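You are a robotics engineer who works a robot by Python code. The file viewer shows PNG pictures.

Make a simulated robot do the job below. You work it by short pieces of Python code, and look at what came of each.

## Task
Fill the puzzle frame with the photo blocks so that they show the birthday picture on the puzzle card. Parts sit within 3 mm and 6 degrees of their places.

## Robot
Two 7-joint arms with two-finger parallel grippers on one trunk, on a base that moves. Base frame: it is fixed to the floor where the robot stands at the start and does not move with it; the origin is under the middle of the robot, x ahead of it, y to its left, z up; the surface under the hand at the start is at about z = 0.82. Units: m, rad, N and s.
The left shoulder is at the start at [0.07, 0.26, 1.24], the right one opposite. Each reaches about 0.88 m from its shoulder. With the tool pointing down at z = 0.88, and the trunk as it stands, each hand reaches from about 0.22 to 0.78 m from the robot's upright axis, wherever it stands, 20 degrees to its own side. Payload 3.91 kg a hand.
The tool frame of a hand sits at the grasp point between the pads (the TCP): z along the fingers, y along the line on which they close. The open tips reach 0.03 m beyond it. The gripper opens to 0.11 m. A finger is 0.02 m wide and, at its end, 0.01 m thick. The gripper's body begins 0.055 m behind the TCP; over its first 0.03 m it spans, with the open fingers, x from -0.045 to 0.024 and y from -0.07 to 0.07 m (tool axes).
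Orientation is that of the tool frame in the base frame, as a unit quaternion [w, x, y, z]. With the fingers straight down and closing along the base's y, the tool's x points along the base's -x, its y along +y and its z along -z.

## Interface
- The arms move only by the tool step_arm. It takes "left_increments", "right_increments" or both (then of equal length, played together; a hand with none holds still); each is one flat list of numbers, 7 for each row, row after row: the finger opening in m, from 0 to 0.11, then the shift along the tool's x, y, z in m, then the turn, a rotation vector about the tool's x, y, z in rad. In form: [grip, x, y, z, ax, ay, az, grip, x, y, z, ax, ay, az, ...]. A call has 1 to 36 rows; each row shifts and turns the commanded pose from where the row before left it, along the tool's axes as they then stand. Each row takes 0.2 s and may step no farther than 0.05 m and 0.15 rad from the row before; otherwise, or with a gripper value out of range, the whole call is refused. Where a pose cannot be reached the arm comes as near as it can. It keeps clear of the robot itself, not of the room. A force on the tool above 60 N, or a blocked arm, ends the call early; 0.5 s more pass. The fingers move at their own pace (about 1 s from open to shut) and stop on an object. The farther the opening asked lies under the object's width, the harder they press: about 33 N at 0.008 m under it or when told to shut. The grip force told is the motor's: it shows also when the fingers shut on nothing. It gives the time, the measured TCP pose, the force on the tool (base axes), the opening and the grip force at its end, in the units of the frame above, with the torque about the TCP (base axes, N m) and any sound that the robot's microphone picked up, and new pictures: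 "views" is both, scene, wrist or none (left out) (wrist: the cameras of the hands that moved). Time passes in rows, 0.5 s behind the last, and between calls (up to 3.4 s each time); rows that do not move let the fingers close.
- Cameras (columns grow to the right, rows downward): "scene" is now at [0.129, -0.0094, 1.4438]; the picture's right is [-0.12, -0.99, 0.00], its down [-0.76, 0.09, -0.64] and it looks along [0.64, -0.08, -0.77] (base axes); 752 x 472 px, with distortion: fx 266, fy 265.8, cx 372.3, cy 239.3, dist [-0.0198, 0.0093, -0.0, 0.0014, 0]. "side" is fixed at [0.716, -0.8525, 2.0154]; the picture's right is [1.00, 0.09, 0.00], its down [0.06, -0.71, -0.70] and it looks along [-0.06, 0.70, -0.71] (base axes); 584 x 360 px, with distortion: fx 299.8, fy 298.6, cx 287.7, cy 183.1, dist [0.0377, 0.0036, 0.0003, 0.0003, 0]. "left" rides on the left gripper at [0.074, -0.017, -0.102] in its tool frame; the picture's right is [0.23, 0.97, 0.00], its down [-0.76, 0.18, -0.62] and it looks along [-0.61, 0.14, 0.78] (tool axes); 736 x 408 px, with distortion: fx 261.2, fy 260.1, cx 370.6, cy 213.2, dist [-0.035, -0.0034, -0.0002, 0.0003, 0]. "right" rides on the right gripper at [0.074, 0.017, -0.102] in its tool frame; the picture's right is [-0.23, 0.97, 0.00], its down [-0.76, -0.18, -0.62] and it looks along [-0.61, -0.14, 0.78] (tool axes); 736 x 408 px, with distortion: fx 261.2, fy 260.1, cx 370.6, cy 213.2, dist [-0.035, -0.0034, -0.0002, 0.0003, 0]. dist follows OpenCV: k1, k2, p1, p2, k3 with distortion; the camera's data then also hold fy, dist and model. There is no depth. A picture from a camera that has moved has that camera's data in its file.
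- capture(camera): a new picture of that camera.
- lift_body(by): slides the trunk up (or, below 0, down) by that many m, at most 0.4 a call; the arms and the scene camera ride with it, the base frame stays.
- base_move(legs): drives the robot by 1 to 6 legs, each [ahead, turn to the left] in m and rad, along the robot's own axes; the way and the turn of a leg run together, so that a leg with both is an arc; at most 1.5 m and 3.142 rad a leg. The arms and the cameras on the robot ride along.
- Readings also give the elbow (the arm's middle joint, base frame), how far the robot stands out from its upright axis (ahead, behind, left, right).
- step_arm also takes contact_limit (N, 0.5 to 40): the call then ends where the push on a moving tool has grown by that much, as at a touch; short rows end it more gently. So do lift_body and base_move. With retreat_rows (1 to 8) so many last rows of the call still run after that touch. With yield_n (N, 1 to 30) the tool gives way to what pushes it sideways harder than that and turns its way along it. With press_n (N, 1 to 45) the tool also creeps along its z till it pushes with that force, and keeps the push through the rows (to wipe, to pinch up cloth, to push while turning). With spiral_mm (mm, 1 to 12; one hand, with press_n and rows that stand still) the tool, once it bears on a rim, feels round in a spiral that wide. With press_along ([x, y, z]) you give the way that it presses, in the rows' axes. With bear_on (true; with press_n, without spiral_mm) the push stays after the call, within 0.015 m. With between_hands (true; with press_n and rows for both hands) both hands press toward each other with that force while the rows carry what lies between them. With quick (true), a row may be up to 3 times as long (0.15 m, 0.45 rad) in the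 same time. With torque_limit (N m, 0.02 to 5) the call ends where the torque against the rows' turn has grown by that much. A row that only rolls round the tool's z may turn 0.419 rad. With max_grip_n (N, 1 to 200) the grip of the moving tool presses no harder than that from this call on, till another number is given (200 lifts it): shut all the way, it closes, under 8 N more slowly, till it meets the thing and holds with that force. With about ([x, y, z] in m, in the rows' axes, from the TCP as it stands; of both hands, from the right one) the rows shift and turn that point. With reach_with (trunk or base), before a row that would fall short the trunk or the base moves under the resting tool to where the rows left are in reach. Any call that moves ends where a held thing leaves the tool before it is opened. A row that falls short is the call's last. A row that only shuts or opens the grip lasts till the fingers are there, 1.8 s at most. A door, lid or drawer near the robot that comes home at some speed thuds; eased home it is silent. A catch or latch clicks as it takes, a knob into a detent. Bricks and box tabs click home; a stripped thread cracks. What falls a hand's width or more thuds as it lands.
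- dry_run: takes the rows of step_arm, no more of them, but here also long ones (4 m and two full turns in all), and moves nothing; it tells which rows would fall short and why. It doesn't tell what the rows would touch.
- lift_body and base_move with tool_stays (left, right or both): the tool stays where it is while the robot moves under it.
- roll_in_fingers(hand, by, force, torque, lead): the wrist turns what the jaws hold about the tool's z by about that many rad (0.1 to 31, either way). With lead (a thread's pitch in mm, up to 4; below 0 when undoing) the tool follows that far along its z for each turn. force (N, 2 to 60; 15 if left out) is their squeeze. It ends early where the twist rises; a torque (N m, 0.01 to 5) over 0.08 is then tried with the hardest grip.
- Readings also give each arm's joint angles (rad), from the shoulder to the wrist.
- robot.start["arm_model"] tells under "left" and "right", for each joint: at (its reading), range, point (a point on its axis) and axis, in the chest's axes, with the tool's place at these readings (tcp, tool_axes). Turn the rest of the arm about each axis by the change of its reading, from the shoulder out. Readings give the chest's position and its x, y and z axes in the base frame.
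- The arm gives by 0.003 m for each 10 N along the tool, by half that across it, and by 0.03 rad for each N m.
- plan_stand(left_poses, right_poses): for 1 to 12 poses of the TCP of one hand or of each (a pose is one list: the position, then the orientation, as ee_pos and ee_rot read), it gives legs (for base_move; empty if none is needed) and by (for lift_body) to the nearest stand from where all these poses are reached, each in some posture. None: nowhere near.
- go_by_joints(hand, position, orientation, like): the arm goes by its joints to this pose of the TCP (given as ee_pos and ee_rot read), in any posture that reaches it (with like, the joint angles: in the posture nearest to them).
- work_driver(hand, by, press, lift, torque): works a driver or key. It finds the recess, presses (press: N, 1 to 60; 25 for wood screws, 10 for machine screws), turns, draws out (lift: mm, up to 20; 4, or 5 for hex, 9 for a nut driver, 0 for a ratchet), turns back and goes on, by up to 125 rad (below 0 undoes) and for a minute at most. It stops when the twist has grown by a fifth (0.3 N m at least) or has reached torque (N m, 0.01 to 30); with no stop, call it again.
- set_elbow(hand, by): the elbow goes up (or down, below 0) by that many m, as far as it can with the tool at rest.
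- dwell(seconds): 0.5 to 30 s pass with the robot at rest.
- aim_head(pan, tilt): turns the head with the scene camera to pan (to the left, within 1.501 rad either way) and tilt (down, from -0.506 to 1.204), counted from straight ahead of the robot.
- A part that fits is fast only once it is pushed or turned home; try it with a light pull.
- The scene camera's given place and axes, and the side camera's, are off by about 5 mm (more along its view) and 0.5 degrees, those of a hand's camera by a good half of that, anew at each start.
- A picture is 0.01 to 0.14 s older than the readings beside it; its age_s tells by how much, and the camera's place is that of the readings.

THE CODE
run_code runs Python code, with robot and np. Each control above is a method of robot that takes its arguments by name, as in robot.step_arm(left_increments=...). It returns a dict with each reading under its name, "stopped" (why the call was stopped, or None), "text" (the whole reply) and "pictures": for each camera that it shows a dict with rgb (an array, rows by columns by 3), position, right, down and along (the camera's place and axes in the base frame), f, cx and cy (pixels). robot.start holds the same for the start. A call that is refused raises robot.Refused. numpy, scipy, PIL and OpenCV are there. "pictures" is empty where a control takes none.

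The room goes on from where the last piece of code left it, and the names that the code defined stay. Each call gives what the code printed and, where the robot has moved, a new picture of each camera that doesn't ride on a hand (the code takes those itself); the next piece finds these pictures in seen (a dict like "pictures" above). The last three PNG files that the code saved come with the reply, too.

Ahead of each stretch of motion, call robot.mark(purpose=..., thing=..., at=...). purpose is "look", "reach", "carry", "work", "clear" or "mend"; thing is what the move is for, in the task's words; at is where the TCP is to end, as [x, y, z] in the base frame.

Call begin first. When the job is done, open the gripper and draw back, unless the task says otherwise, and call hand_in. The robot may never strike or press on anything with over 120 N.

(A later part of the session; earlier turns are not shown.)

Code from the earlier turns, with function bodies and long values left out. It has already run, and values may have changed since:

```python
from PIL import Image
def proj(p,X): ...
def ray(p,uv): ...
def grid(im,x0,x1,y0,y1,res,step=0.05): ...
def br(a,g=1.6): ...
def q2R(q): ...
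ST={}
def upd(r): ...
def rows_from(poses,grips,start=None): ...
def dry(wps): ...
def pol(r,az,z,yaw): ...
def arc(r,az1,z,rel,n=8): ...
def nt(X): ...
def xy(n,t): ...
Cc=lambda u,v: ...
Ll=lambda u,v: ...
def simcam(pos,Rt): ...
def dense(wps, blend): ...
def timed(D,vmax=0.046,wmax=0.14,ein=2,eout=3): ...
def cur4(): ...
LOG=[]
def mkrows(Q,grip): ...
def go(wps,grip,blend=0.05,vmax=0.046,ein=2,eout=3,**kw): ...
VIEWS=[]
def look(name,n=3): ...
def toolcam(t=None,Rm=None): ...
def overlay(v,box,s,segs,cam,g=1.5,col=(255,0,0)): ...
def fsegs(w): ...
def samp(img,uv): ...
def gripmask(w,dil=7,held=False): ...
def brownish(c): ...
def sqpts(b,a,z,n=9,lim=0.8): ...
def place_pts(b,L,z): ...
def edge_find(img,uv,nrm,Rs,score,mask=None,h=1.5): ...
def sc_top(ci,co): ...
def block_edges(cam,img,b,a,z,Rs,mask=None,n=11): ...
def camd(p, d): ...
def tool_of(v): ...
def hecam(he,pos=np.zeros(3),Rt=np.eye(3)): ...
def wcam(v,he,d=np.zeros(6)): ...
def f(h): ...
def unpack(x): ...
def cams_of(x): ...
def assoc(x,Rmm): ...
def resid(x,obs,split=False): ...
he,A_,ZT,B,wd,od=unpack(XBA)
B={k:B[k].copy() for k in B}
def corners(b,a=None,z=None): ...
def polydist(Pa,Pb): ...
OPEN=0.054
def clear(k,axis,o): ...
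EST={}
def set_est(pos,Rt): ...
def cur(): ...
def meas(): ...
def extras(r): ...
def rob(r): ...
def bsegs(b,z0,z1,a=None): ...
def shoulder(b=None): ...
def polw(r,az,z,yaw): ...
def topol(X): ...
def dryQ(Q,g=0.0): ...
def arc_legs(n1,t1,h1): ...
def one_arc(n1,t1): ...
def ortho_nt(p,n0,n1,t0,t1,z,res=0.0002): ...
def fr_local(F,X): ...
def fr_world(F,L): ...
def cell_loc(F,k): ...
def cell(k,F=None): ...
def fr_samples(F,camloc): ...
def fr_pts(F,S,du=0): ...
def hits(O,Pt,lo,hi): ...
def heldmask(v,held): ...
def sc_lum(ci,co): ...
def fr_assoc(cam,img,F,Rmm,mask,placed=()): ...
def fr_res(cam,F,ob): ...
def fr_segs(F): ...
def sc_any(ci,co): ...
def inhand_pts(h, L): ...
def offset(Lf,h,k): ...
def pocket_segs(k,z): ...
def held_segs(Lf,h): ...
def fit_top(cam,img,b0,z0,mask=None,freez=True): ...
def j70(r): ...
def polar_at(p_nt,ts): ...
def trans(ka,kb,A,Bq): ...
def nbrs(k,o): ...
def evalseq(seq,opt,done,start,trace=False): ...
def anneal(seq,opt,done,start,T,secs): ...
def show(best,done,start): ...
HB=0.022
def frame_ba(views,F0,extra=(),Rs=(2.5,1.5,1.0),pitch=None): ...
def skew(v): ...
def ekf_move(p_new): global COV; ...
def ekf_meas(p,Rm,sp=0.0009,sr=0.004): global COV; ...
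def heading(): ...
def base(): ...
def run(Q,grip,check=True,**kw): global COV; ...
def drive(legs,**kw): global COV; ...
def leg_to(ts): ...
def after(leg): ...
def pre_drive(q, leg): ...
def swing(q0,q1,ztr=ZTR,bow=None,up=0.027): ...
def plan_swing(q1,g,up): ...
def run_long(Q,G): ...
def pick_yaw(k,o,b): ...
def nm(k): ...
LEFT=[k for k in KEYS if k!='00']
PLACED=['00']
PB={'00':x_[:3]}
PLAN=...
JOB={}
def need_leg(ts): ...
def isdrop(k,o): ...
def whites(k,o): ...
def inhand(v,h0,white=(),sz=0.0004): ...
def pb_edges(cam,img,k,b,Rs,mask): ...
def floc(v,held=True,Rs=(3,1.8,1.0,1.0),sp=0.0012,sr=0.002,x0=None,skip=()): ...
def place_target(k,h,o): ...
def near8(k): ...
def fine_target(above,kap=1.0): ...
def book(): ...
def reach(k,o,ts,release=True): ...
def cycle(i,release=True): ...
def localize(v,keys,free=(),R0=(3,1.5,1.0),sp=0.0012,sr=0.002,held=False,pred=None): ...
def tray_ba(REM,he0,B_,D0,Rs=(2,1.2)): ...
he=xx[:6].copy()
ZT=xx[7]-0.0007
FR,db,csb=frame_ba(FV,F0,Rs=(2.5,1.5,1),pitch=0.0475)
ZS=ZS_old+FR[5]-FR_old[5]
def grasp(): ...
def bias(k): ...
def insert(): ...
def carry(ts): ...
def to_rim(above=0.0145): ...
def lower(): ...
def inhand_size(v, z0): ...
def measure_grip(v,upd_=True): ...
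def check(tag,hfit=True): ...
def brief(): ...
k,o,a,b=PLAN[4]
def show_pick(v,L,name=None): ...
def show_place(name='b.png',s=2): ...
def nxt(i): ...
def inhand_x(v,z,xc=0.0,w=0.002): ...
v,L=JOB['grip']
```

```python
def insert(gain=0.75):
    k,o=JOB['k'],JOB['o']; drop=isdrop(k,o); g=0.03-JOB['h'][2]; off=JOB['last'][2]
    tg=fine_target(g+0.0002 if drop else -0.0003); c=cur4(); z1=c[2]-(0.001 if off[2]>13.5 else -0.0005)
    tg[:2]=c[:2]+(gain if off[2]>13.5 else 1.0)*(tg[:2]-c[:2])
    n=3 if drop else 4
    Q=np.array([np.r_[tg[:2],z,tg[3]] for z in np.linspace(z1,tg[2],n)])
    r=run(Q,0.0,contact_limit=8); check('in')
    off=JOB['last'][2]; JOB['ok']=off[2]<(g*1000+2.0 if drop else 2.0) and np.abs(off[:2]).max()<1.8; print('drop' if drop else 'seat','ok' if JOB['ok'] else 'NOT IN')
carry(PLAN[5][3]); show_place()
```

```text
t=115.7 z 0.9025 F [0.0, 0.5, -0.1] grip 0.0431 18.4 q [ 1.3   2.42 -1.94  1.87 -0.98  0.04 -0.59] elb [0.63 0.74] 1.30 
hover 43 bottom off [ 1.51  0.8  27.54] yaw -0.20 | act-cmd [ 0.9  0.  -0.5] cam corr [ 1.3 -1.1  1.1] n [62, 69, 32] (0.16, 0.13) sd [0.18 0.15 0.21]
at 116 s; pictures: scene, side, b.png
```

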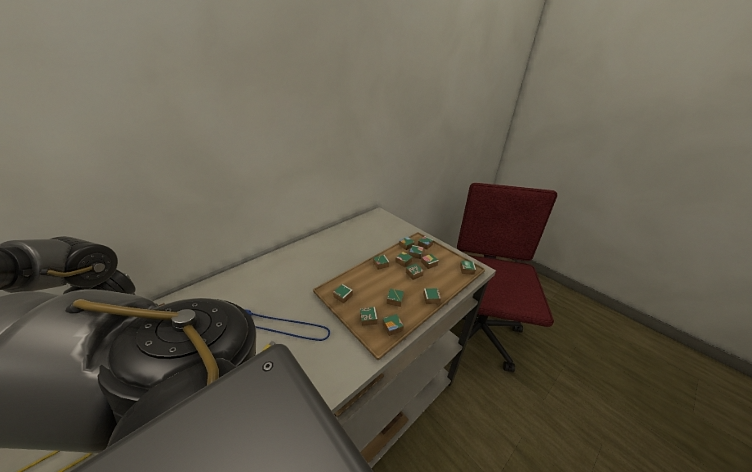

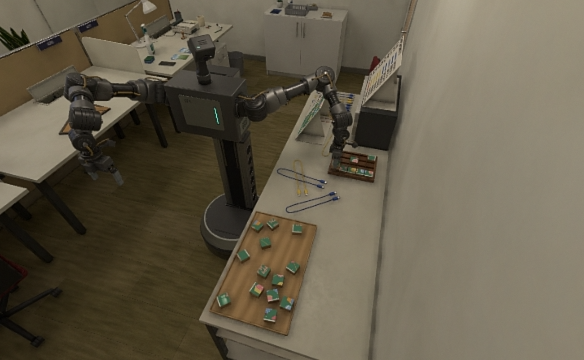

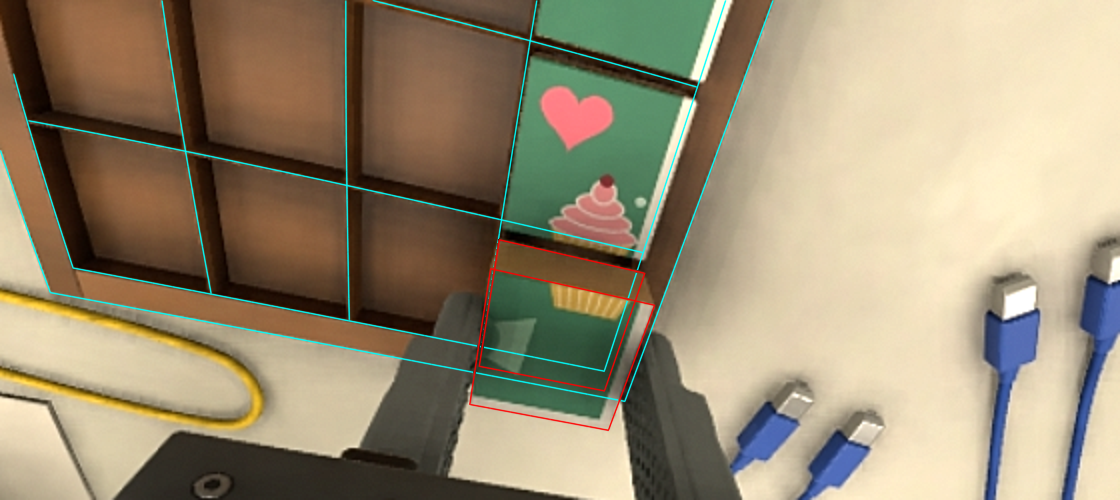

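```python
nxt(6)
```

```text
t=116.6 z 0.8922 F [0.0, 0.6, -1.0] grip 0.0431 17.8 q [ 1.32  2.4  -1.98  1.85 -0.96  0.02 -0.6 ] elb [0.64 0.74] 1.29 
rim 43 bottom off [ 1.53  1.3  15.29] yaw -0.19 | act-cmd [1.5 0.6 0.7] cam corr [ 0.4 -0.1  0.6] n [59, 70, 30] (0.2, 0.11) sd [0.17 0.14 0.19]
   >> ["stopped in row 4 (left hand): the force on the tool changed by as much as was asked; the commanded pose now lies on the row's line, as far along as the tool got"]
   t=118.3 z 0.8748 F [-1.2, 0.6, 0.8] grip 0.0431 18.9 q [ 1.35  2.39 -2.03  1.84 -0.94  0.   -0.61] elb [0.64 0.73] 1.28 STOPPED
in 43 bottom off [0.49 0.52 0.02] yaw -0.15 | act-cmd [1.1 0.4 0.7] cam corr [1.4 0.4 1.2] n [58, 70, 29] (0.24, 0.13) sd [0.15 0.12 0.18]
seat ok
released 43 off [0.24 0.5 ] yaw -0.05 top z-ZS -0.3 52
   t=123.8 z 0.8991 F [-0.2, 0.3, 0.3] grip 0.0541 0.1 q [ 1.6   0.53 -2.    1.02 -1.23  0.24 -0.18] elb [0.53 0.14] 1.23 
reach 41 cam corr [ 1.2 -0.3 -0.8] block moved [-0.2 -0.3] 0.4 deg n 139 53 med 0.24 innov [-1.1  0.9  1.1  4.6 -1.6 -3.6]
   t=125.9 z 0.8713 F [0.3, 0.8, 0.6] grip 0.0431 18.0 q [ 1.55  0.51 -2.01  0.96 -1.19  0.24 -0.2 ] elb [0.52 0.14] 1.21 
grasp 41 exec err [-0.6 -0.6 -0.2] own top -0.6 in tool [-0.8 -0.6 21.6] coarse x -0.6 q 33 -> [-0.6 -0.1 21.6 -0.   0.5 -0.1] [0.02, 0.02, -0.02, -0.05, -1.12] others 73 0.30
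   t=131.2 z 0.9016 F [0.2, -0.6, -0.6] grip 0.0431 17.9 q [ 1.28  2.55 -2.04  1.73 -0.91  0.14  0.73] elb [0.6  0.77] 1.31 
hover 41 bottom off [ 1.39 -0.47 26.85] yaw -0.28 | act-cmd [ 0.7 -0.5 -1.2] cam corr [ 0.2 -0.7 -0.4] n [88, 83, 67] (0.19, 0.36) sd [0.14 0.13 0.21]
at 131 s; pictures: scene, side, b.png
```

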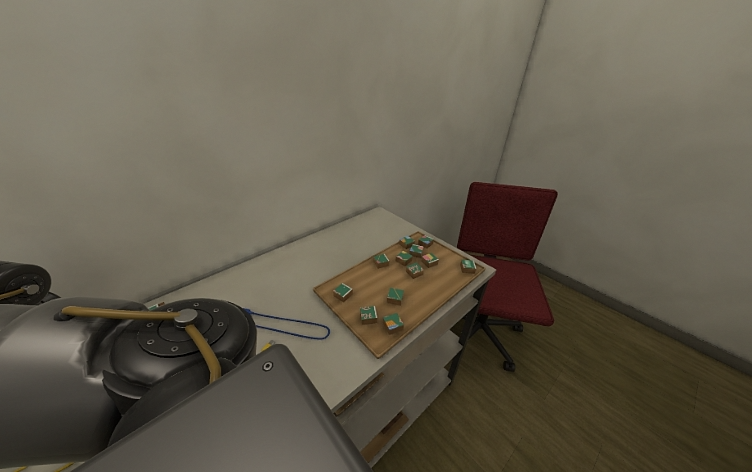

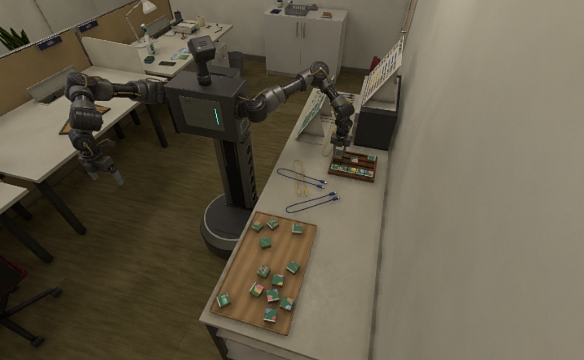

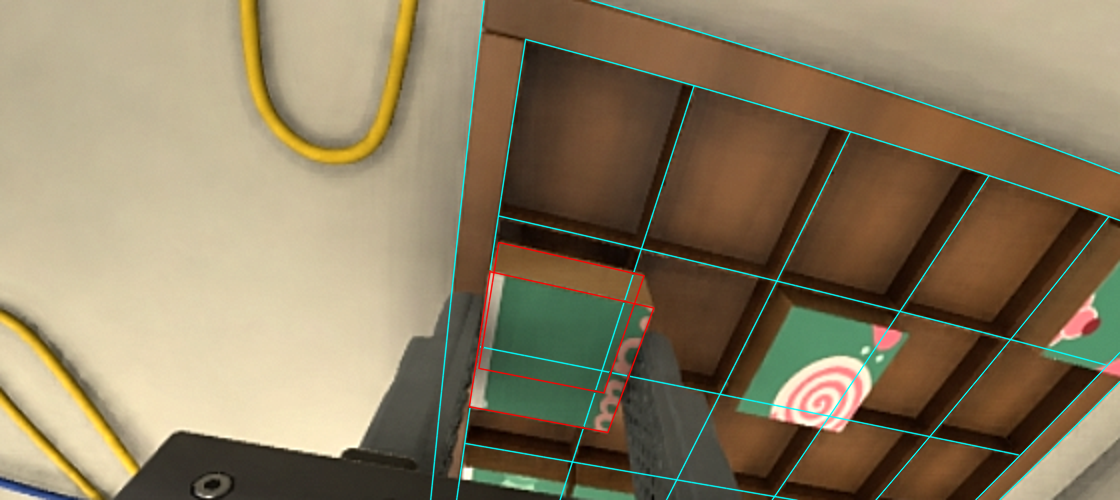

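```python
nxt(7)
```

```text
t=132.1 z 0.8900 F [-0.6, -0.6, 0.4] grip 0.0431 17.6 q [ 1.3   2.52 -2.11  1.71 -0.84  0.13  0.74] elb [0.61 0.76] 1.30 
rim 41 bottom off [ 1.03 -0.18 15.31] yaw 0.22 | act-cmd [ 0.6 -0.3  0.6] cam corr [ 1.1 -0.3  1.7] n [87, 79, 46] (0.16, 0.17) sd [0.13 0.11 0.21]
   t=133.3 z 0.8753 F [0.5, -0.3, -0.1] grip 0.0431 18.2 q [ 1.26  2.48 -2.19  1.7  -0.74  0.15  0.77] elb [0.62 0.75] 1.31 
in 41 bottom off [ 0.56 -0.43 -0.55] yaw 0.21 | act-cmd [ 0.5 -0.7  0.1] cam corr [ 0.2 -1.3  0.3] n [85, 62, 46] (0.2, 0.32) sd [0.11 0.1  0.21]
seat ok
released 41 off [0.61 0.02] yaw 0.30 top z-ZS -0.4 55
   t=138.2 z 0.9092 F [0.4, 0.2, 0.5] grip 0.0543 0.1 q [ 1.58  1.03 -1.86  1.25 -1.3   0.09  1.9 ] elb [0.67 0.26] 1.23 
base n,t [0.1025 0.3675] heading rel n -89.84 shoulder [0.3628 0.2985] None
reach 22 cam corr [-0.3  0.4 -1.5] block moved [-0.   0.1] 0.3 deg n 177 49 med 0.24 innov [ 0.  -0.6 -0.2 -2.5  1.4 -2. ]
   t=142.4 z 0.8710 F [0.3, 0.3, -0.3] grip 0.0432 18.2 q [ 1.49  1.   -1.85  1.19 -1.23  0.09  1.89] elb [0.67 0.07] 1.21 
grasp 22 exec err [-0.3 -1.1 -0.7] own top -0.1 in tool [ 1.   0.3 21. ] coarse x 0.3 q 32 -> [ 0.4 -0.1 21.   0.1 -0.3 -4.4] [0.0, -0.06, 0.49, 0.03, -0.35] others 106 0.28
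   t=147.3 z 0.9034 F [-0.2, -0.3, -0.6] grip 0.0432 18.2 q [ 1.42  2.34 -2.28  0.85 -0.96  0.59  0.22] elb [0.65 0.54] 1.25 
hover 22 bottom off [ 2.7  -1.43 28.38] yaw -0.07 | act-cmd [ 2.4 -2.   0.4] cam corr [-0.2  0.8  1.1] n [74, 30, 117] (0.17, 0.14) sd [0.17 0.14 0.09]
at 147 s; pictures: scene, side, b.png
```

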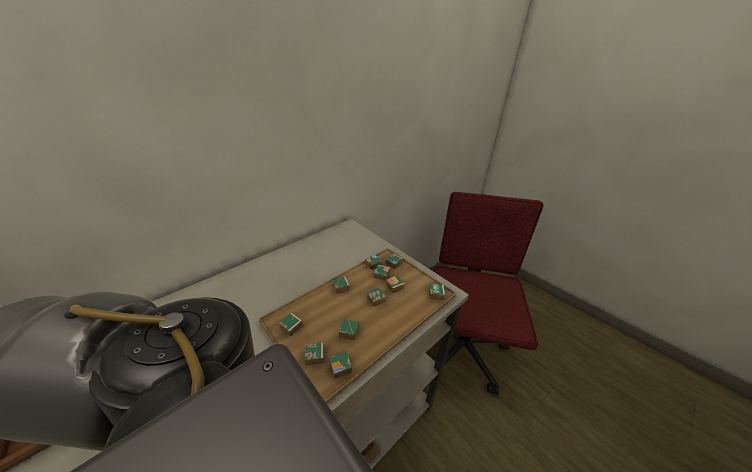

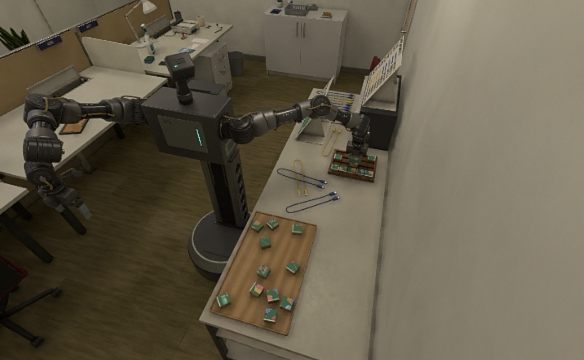

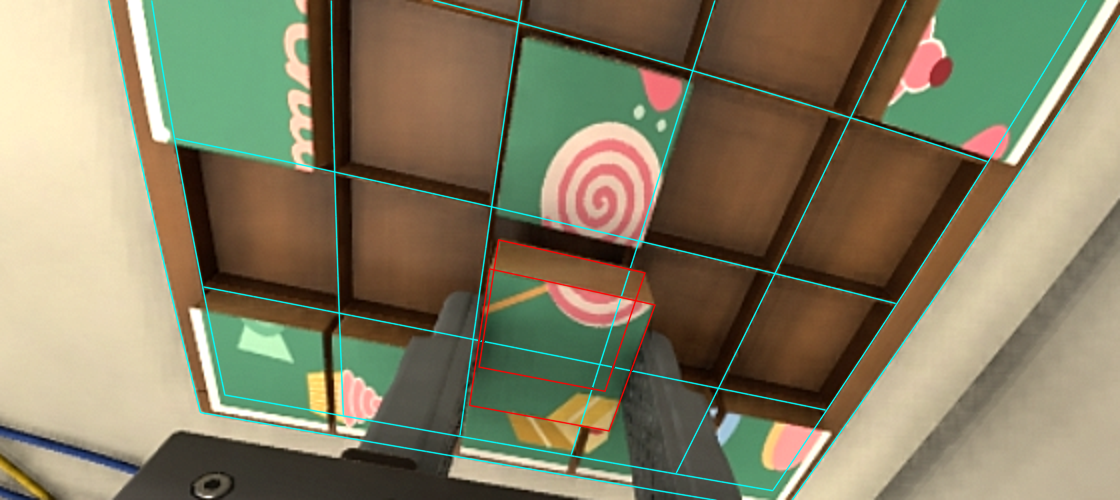

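```python
lower(); assert JOB['ok']
VN={w['name']:w for w in VIEWS}
v_=VN['hover03']; L_=floc(v_,skip=PLACED) if False else None
cam_=wcam(v_,he); bb=(0.95,1.15,0.35,0.62)
Image.fromarray(grid(br(ortho_nt(cam_,*bb,0.822,0.0004),1.5),*bb,0.0004,0.02)).save('a.png')
tc=hecam(he)
for uv in [(357,432),(258,541),(1093,552),(1165,665),(270,568),(1155,680),(75,810),(1240,812)]:
    d=ray(tc,np.array(uv)/2)[0]; X=tc['position']+d*(0.024-tc['position'][0])/d[0]; print(uv,X)
print(nt(cell('02')))
```

```text
t=148.4 z 0.8896 F [-0.7, 0.3, 0.5] grip 0.0432 17.5 q [ 1.46  2.34 -2.31  0.84 -0.95  0.57  0.22] elb [0.65 0.54] 1.24 
rim 22 bottom off [-0.02 -0.13 14.5 ] yaw -0.06 | act-cmd [ 0.3 -0.7  0.1] cam corr [ 0.1 -0.5  0.4] n [74, 30, 88] (0.17, 0.19) sd [0.16 0.12 0.09]
   >> ["stopped in row 4 (left hand): the force on the tool changed by as much as was asked; the commanded pose now lies on the row's line, as far along as the tool got"]
   t=150.1 z 0.8758 F [0.8, -0.5, 0.6] grip 0.0432 17.9 q [ 1.51  2.32 -2.35  0.81 -0.93  0.57  0.21] elb [0.65 0.55] 1.23 STOPPED
in 22 bottom off [ 0.16 -0.08 -0.01] yaw -0.09 | act-cmd [ 0.5 -0.7 -0.3] cam corr [0.4 0.5 0.3] n [73, 30, 74] (0.16, 0.23) sd [0.14 0.11 0.08]
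seat ok
(357, 432) [ 0.024  -0.0536 -0.0562]
(258, 541) [ 0.024  -0.0538 -0.074 ]
(1093, 552) [ 0.024   0.0531 -0.0557]
(1165, 665) [ 0.024   0.0535 -0.0741]
(270, 568) [ 0.024  -0.0508 -0.0768]
(1155, 680) [ 0.024   0.0503 -0.0764]
(75, 810) [ 0.024  -0.0516 -0.0985]
(1240, 812) [ 0.024   0.0517 -0.0911]
[0.9618 0.6388]
at 150 s; pictures: scene, side, b.png, a.png
```

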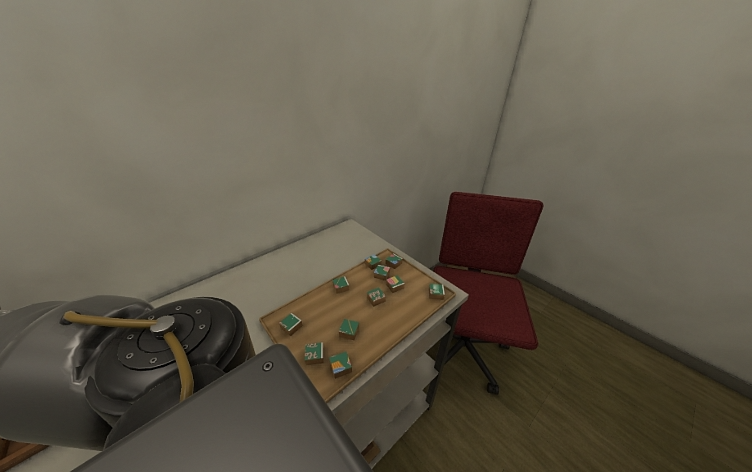

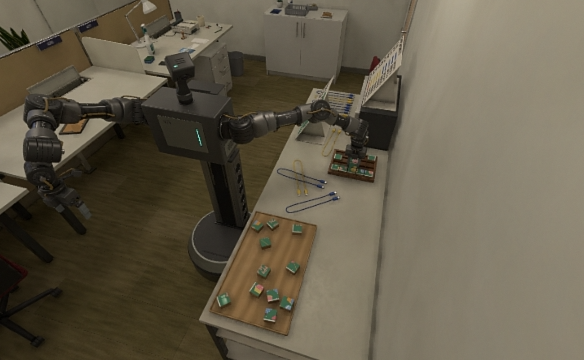

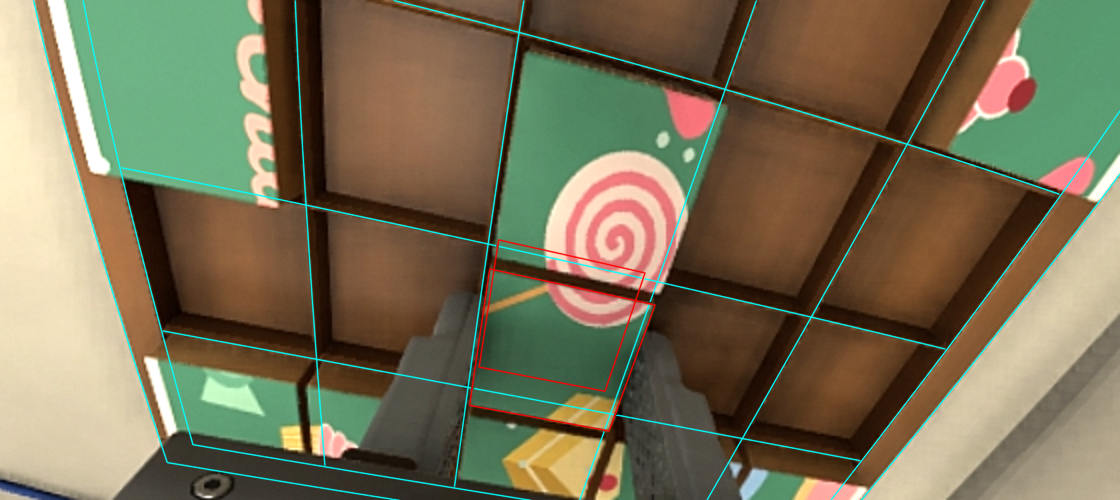

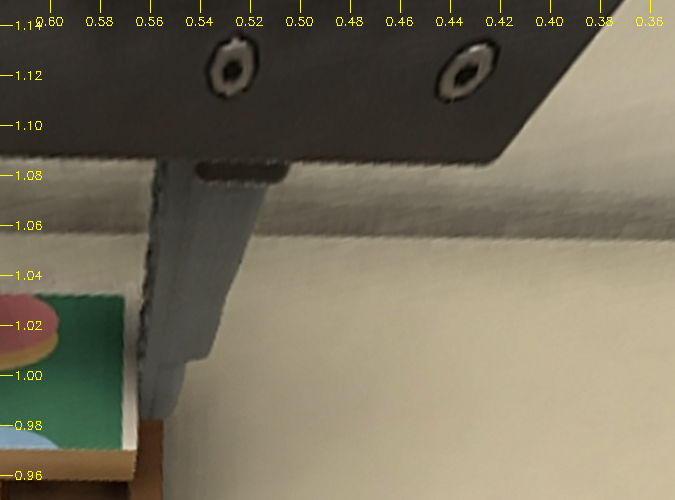

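```python
k,o,a,b=PLAN[8]; reach(k,o,a); grasp(); carry(b); show_place()
```

```text
released 22 off [ 0.15 -0.15] yaw -0.06 top z-ZS -0.3 49
   t=155.9 z 0.8974 F [-0.3, -1.2, 0.6] grip 0.0539 0.1 q [ 1.57  0.77 -2.01  0.8  -1.24  0.3   0.58] elb [0.61 0.01] 1.22 
reach 02 cam corr [ 2.2 -0.8 -1.3] block moved [-0.1  0.2] 0.0 deg n 141 57 med 0.20 innov [ 1.8 -0.1  0.2 -3.1  2.   2.1]
   t=157.9 z 0.8720 F [0.8, 1.0, 0.7] grip 0.0432 18.2 q [ 1.52  0.74 -2.05  0.76 -1.17  0.33  0.6 ] elb [0.6 0. ] 1.21 
grasp 02 exec err [-0.1 -0.9 -0.8] own top -0.1 in tool [ 1.1 -0.7 20.8] coarse x 1.3 q 46 -> [ 1.3 -0.1 20.9  0.2 -0.3 -3.7] [-0.02, -0.01, 0.15, 0.13, -0.61] others 81 0.30
   t=162.2 z 0.9100 F [0.8, -0.1, -0.6] grip 0.0432 17.3 q [ 1.31  1.95 -2.1   0.83 -1.01  0.57  0.57] elb [0.72 0.42] 1.25 
base n,t [0.1018 0.5884] heading rel n -89.78 shoulder [0.3622 0.5197] None
hover 02 bottom off [-0.18 -1.95 34.86] yaw 0.01 | act-cmd [ 0.7 -2.1 -1.1] cam corr [-0.8 -1.1 -0.4] n [41, 27, 142] (0.2, 0.21) sd [0.15 0.18 0.23]
at 164 s; pictures: scene, side, b.png
```

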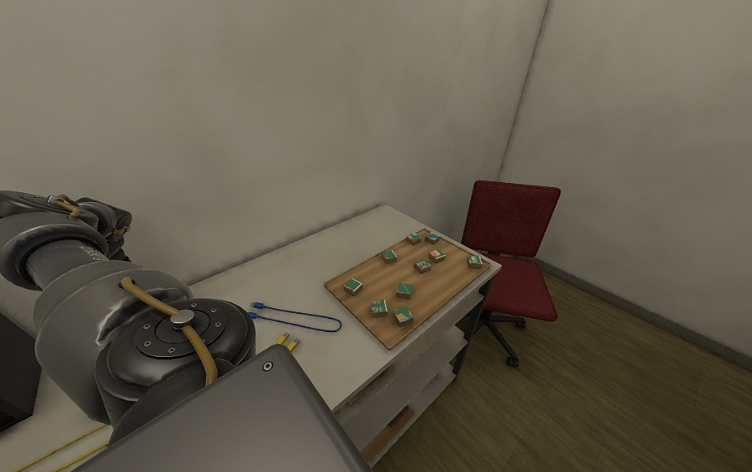

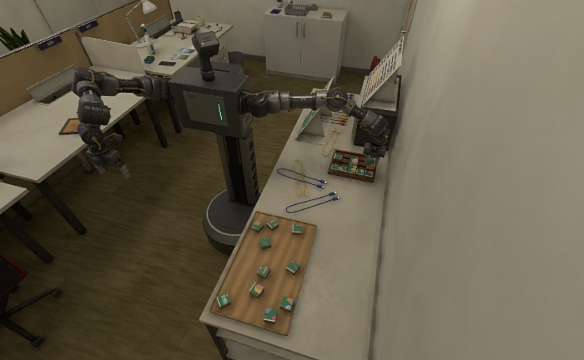

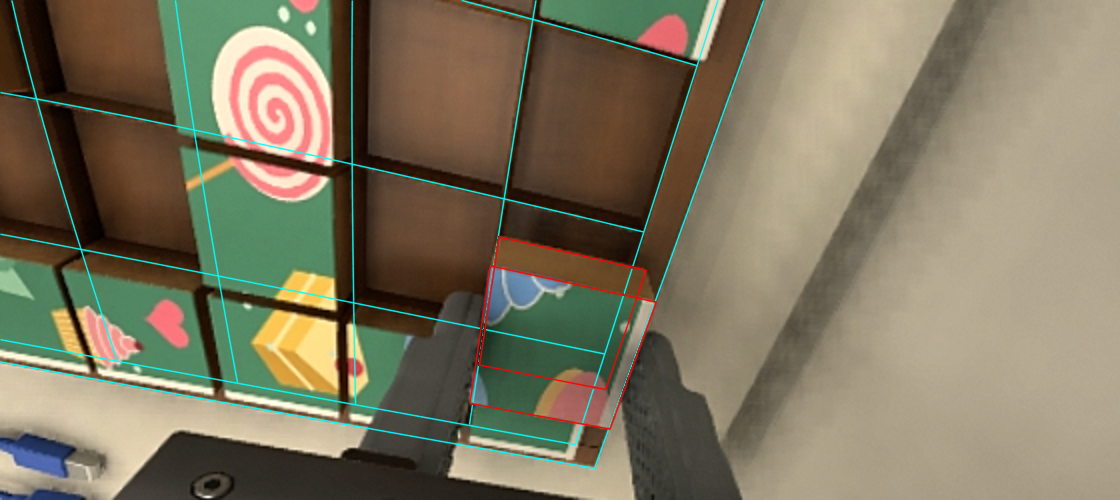

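```python
nxt(9)
```

```text
t=165.1 z 0.8901 F [-0.2, 0.5, 0.0] grip 0.0432 17.0 q [ 1.39  1.93 -2.22  0.81 -0.96  0.58  0.59] elb [0.73 0.63] 1.24 
rim 02 bottom off [-0.48  0.89 14.17] yaw 0.05 | act-cmd [ 0.6  0.1 -0.7] cam corr [ 0.1  0.1 -0.1] n [40, 22, 123] (0.25, 0.28) sd [0.13 0.17 0.21]
   t=166.3 z 0.8750 F [1.1, -2.1, 0.1] grip 0.0432 18.1 q [ 1.46  1.92 -2.3   0.79 -0.92  0.59  0.61] elb [0.73 0.63] 1.23 
in 02 bottom off [-0.33  0.4   0.16] yaw 0.14 | act-cmd [0.8 0.4 0.1] cam corr [ 0.9 -0.3  0. ] n [33, 17, 100] (0.29, 0.26) sd [0.13 0.17 0.2 ]
seat ok
released 02 off [-0.39  0.47] yaw 0.26 top z-ZS -0.6 56
   t=171.2 z 0.9079 F [0.3, -0.1, 0.2] grip 0.0542 0.0 q [ 1.58  0.92 -1.97  0.84 -1.28  0.26  1.44] elb [0.65 0.27] 1.23 
base n,t [0.1007 0.3085] heading rel n -90.06 shoulder [0.3607 0.2385] None
reach 12 cam corr [ 0.3 -0.5  0.5] block moved [0.6 0.1] 0.1 deg n 137 54 med 0.20 innov [ 0.8 -1.  -0.5 -0.6 -1.   0.7]
   t=175.5 z 0.8731 F [1.2, -0.2, 0.6] grip 0.0428 18.3 q [ 1.5   0.9  -1.96  0.78 -1.21  0.28  1.44] elb [ 0.64 -0.02] 1.21 
grasp 12 exec err [ 0.7  0.2 -0.5] own top -0.1 in tool [-0.6 -0.3 22.9] coarse x -0.9 q 27 -> [-1.  -0.2 23.   0.1  0.2 -3. ] [0.02, 0.02, 0.1, 0.19, -0.66] others 52 0.29
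   t=179.8 z 0.9114 F [0.4, 0.4, -0.1] grip 0.0428 18.4 q [ 1.34  2.2  -2.14  0.98 -0.97  0.52  0.47] elb [0.68 0.44] 1.27 
base n,t [0.1031 0.4891] heading rel n -90.05 shoulder [0.3631 0.4191] None
hover 12 bottom off [ 0.35  0.75 36.16] yaw 0.09 | act-cmd [-0.3 -1.5  0.1] cam corr [ 0.9 -1.  -0.8] n [48, 19, 154] (0.13, 0.13) sd [0.17 0.16 0.13]
at 182 s; pictures: scene, side, b.png
```

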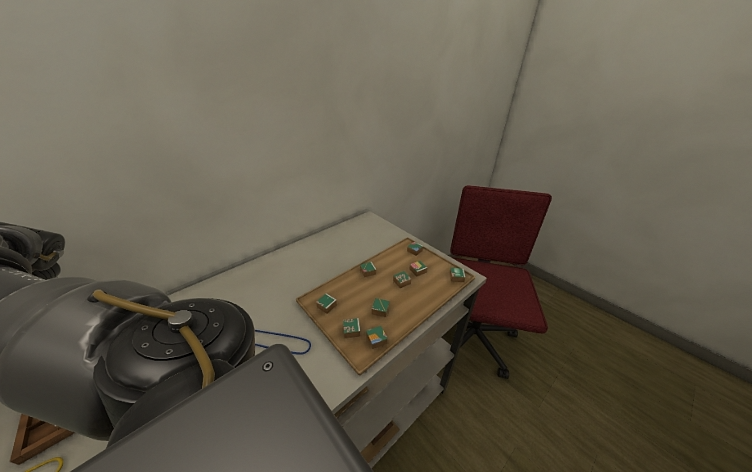

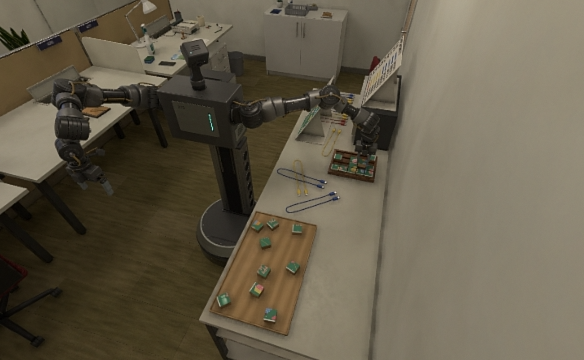

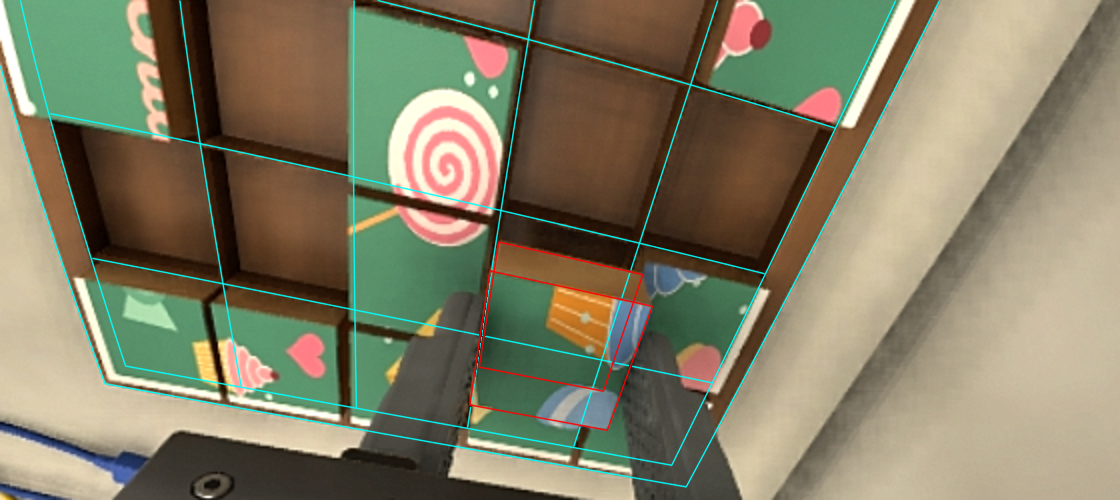

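```python
lower(); assert JOB['ok']
def release():
    prev=JOB['k']; book(); c=cur4(); robot.mark(purpose='clear',thing=nm(prev),at=c[:3].tolist())
    r=upd(robot.step_arm(left_increments=[OPEN,0,0,0,0,0,0])); LOG.append(r['text']); extras(r); brief(); assert abs(ST['left_grip_width']-OPEN)<0.003
    v=look('rel'+prev,3); L=floc(v,skip=[prev]); x_,n_=fit_top(L['cam'],v['rgb'],PB[prev],ZS,gripmask(v['grip'],3),True)
    x0,_=fit_top(L['cam'],v['rgb'],PB[prev],ZS,gripmask(v['grip'],3),False); PB[prev]=x0[:3]
    print('released',prev,'off',((fr_local(FR,np.r_[x0[:2],0])-cell_loc(FR,prev))[:2]*1000).round(2),'yaw %.2f'%np.degrees(x0[2]-FR[2]),'top z-ZS %.1f'%((x_[3]-ZS)*1000),n_)
    segs=[]
    for q in PLACED:
        X=corners(PB[q],A_,ZS); segs+=[(X[i],X[(i+1)%4]) for i in range(4)]
    Image.fromarray(overlay(v,(220,60,520,250),4,segs,L['cam'],1.8)).save('c.png')
release()
```

```text
t=182.9 z 0.8907 F [0.0, 0.5, -0.1] grip 0.0428 18.2 q [ 1.4   2.18 -2.2   0.96 -0.95  0.5   0.47] elb [0.69 0.62] 1.25 
rim 12 bottom off [-0.39  0.83 14.66] yaw 0.11 | act-cmd [-0.3  0.4  0.2] cam corr [-0.4  0.4 -0.7] n [48, 14, 134] (0.17, 0.19) sd [0.15 0.14 0.12]
   t=183.9 z 0.8850 F [-0.4, -0.6, 4.2] grip 0.0428 18.1 q [ 1.43  2.17 -2.23  0.94 -0.94  0.5   0.46] elb [0.69 0.61] 1.25 
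in 12 bottom off [0.02 0.23 8.97] yaw 0.15 | act-cmd [-0.3  0.3  1.9] cam corr [0.1 0.5 0.8] n [48, 9, 111] (0.13, 0.16) sd [0.15 0.14 0.12]
drop ok
   t=185.0 z 0.8851 F [0.0, -0.3, -1.6] grip 0.0541 0.1 q [ 1.42  2.17 -2.22  0.94 -0.94  0.5   0.47] elb [0.69 0.61] 1.25 
released 12 off [0.16 0.2 ] yaw 0.11 top z-ZS -0.5 54
at 185 s; pictures: scene, side, b.png, c.png
```

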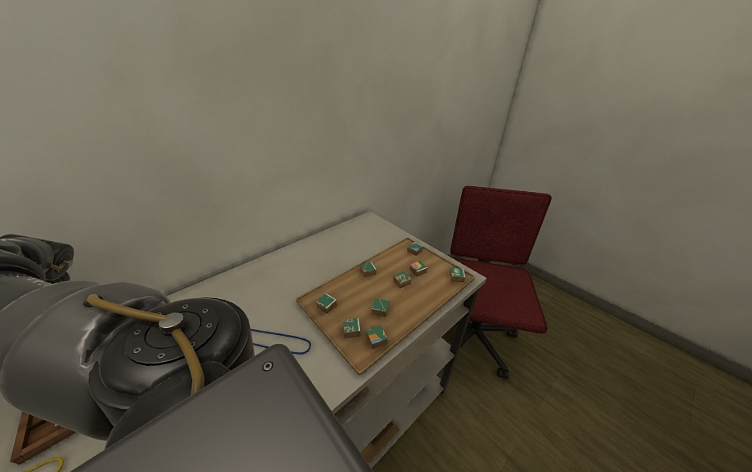

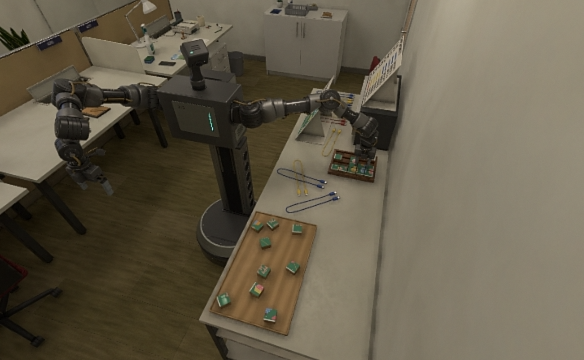

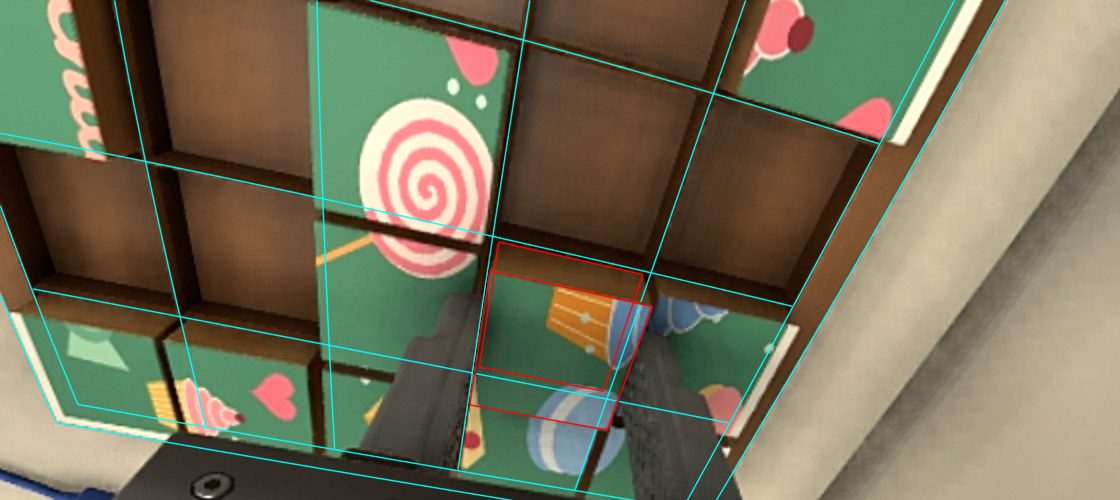

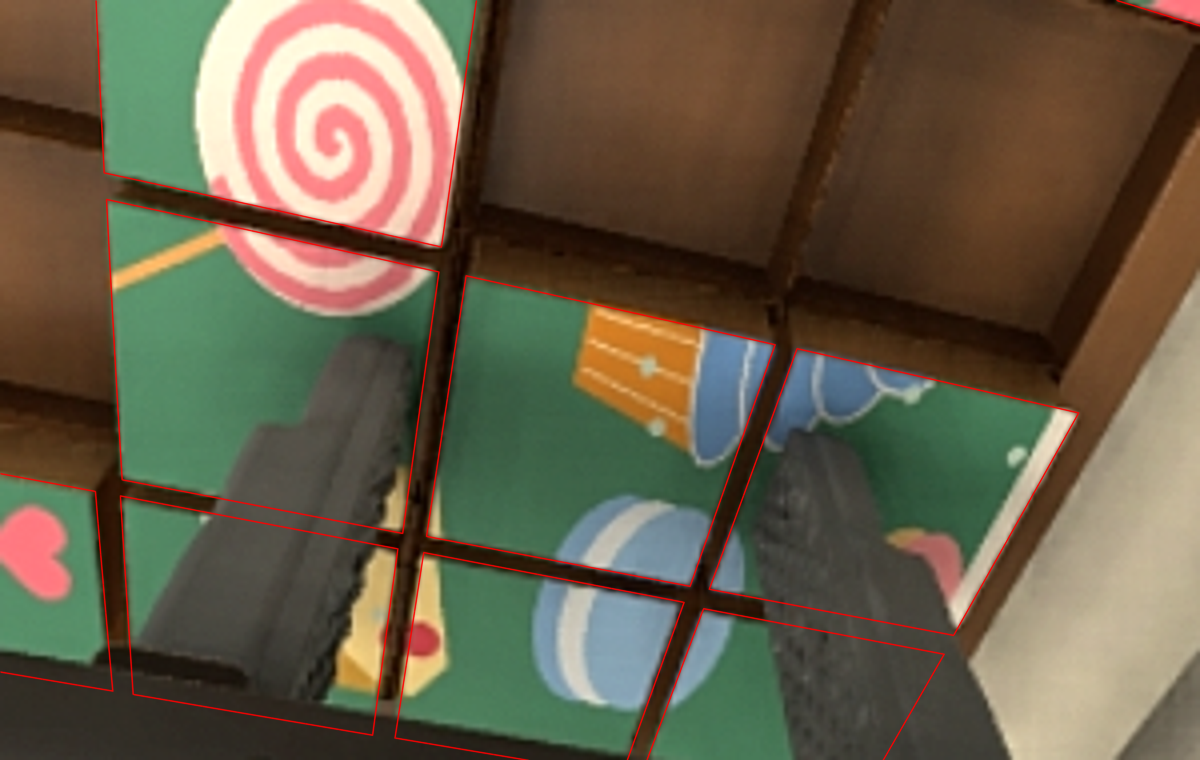

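```python
TIP=0.032
def grasp():
    k,o=JOB['k'],JOB['o']; v,L=JOB['hov']; g=0.0072 if isdrop(k,o) else 0.0093
    y=B[k][2]-o*np.pi/2; y+=2*np.pi*round((JOB['yaw']-y)/(2*np.pi)); want=np.r_[B[k][:2],ZT+TIP-g]
    tg=np.r_[want-0.6*(L['p']-EST['p']),y]; c=cur4()
    robot.mark(purpose='reach',thing=nm(k),at=tg[:3].tolist())
    mid=tg.copy(); mid[2]=ZT+TIP+0.5*(c[2]-ZT-TIP)*0.7
    Q=timed(dense([c,mid,tg],0.008),vmax=0.024,ein=1,eout=2)
    Q=np.vstack([Q,Q[-1],Q[-1]]); G=np.full(len(Q),OPEN); G[-1]=0.0
    r=run(Q,G); assert not r['stopped']; assert 0.040<ST['left_grip_width']<0.046,ST['left_grip_width']
    LEFT.remove(k); JOB['pred']=want
    measure_grip(look('grip'+k))
def insert(gain=0.75):
    k,o=JOB['k'],JOB['o']; drop=isdrop(k,o); g=TIP-JOB['h'][2]; off=JOB['last'][2]
    tg=fine_target(g+0.0003 if drop else -0.0001); c=cur4(); z1=c[2]-(0.001 if off[2]>13.5 else -0.0005)
    tg[:2]=c[:2]+(gain if off[2]>13.5 else 1.0)*(tg[:2]-c[:2])
    n=3 if drop else 4
    Q=np.array([np.r_[tg[:2],z,tg[3]] for z in np.linspace(z1,tg[2],n)])
    r=run(Q,0.0,contact_limit=8); check('in')
    off=JOB['last'][2]; JOB['ok']=off[2]<(min(g*1000+1.8,9.8) if drop else 2.0) and np.abs(off[:2]).max()<1.8; print('drop' if drop else 'seat','ok' if JOB['ok'] else 'NOT IN')
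k,o,a,b=PLAN[10]; reach(k,o,a,release=False); grasp(); carry(b); show_place()
```

```text
t=189.9 z 0.9003 F [0.1, -0.6, 0.2] grip 0.0541 0.0 q [ 1.61  0.65 -2.11  0.87 -1.18  0.35  0.06] elb [0.57 0.1 ] 1.24 
reach 31 cam corr [ 0.9 -1.7 -0.9] block moved [-0.4  0.2] 0.9 deg n 182 44 med 0.29 innov [-0.1 -0.8  1.4 -1.8  0.4 -0.7]
   t=191.8 z 0.8722 F [-0.5, -0.7, 0.9] grip 0.043 18.2 q [ 1.55  0.64 -2.1   0.84 -1.14  0.34  0.07] elb [0.56 0.1 ] 1.22 
grasp 31 exec err [0.3 0.2 0.4] own top -1.8 in tool [-0.8  0.8 24.2] coarse x -1.8 q 28 -> [-2.  -0.  24.2  0.1 -0.1 -1.5] [-0.0, -0.37, 0.06, 0.18, -1.23] others 109 0.21
   t=197.0 z 0.9050 F [-0.1, 0.5, -1.4] grip 0.043 18.2 q [ 1.34  2.5  -2.09  1.39 -0.94  0.3  -1.08] elb [0.61 0.7 ] 1.29 
hover 31 bottom off [-1.39  1.15 26.89] yaw 0.11 | act-cmd [-1.2  1.6 -1.1] cam corr [ 0.7 -0.8  0.5] n [17, 41, 154] (0.16, 0.18) sd [0.15 0.16 0.15]
at 197 s; pictures: scene, side, b.png
```

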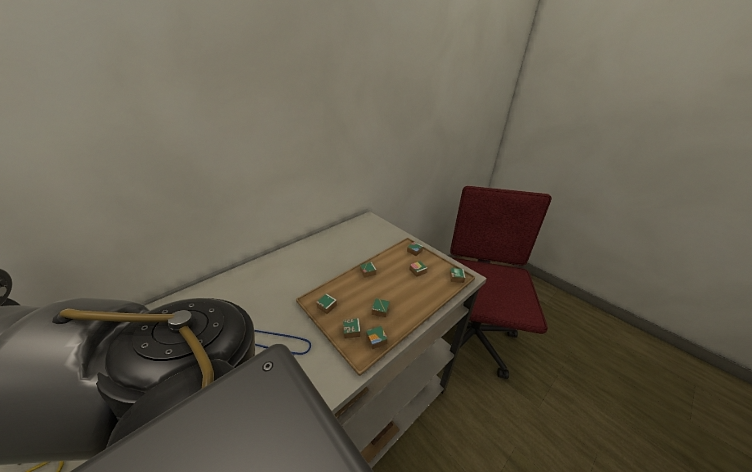

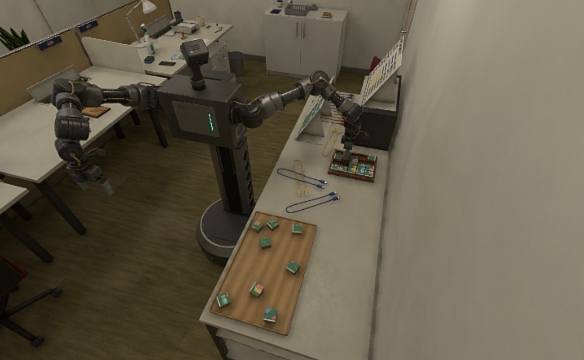

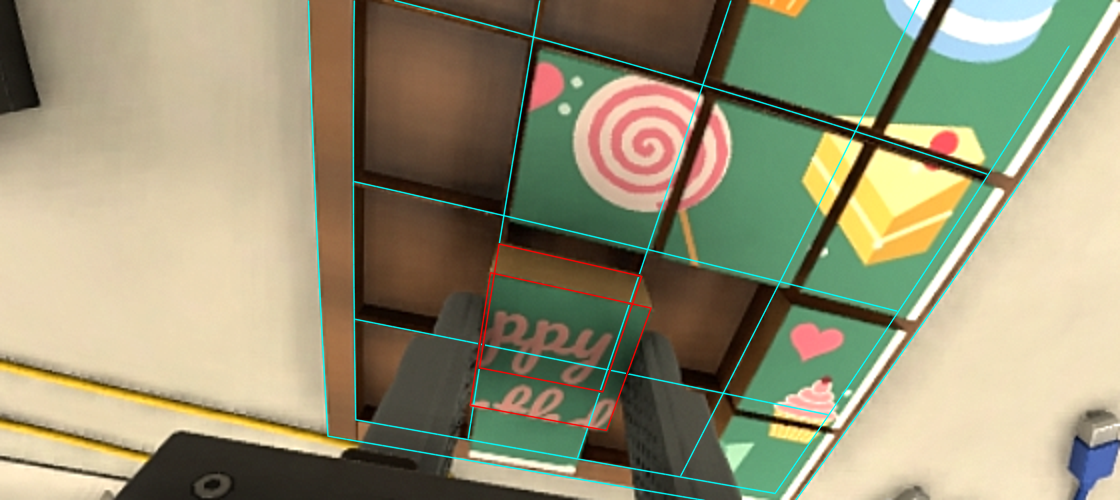

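```python
v,L=JOB['last'][:2]; vg,Lg=JOB['grip']
for z in(0.0228,0.0235,0.0242):
    for v_ in(vg,v):
        x0,q=inhand_x(v_,z,-0.001); print(z,v_['name'],round(x0*1000,2),*[(np.array(t)*1000).round(1) if i==0 else t for i,t in enumerate(inhand(v_,[x0,0,z,0,0,0],(),0.00005))])
a=overlay(vg,(310,105,435,225),6,held_segs(Lg,JOB['h']),Lg['cam'],2.2); b=overlay(v,(310,105,435,225),6,held_segs(L,JOB['h']),L['cam'],2.2)
Image.fromarray(np.hstack([a,b])).save('a.png')
```

```text
0.0228 grip31 -1.3 [-1.4 -0.1 22.8  0.1 -0.1 -2.6] [0.01, -0.12, 0.5, 0.65, -1.2]
0.0228 hover31 -1.21 [-1.2 -0.2 22.8 -0.1  0.5  2.4] [0.04, 0.14, 0.09, 0.05, -0.66]
0.0235 grip31 -1.59 [-1.7 -0.1 23.5  0.1 -0.3 -2.4] [-0.05, -0.45, 0.23, 0.57, -1.26]
0.0235 hover31 -1.5 [-1.5 -0.1 23.5 -0.2  0.7  3. ] [0.04, -0.13, -0.07, -0.16, -0.75]
0.0242 grip31 -1.88 [-2.   0.1 24.2  0.1 -0.1 -3.4] [0.05, -0.35, 0.05, 0.28, -1.35]
0.0242 hover31 -1.79 [-1.9  0.  24.2 -0.2  0.4  4. ] [0.0, -0.4, -0.23, -0.42, -0.89]
at 197 s; pictures: a.png
```

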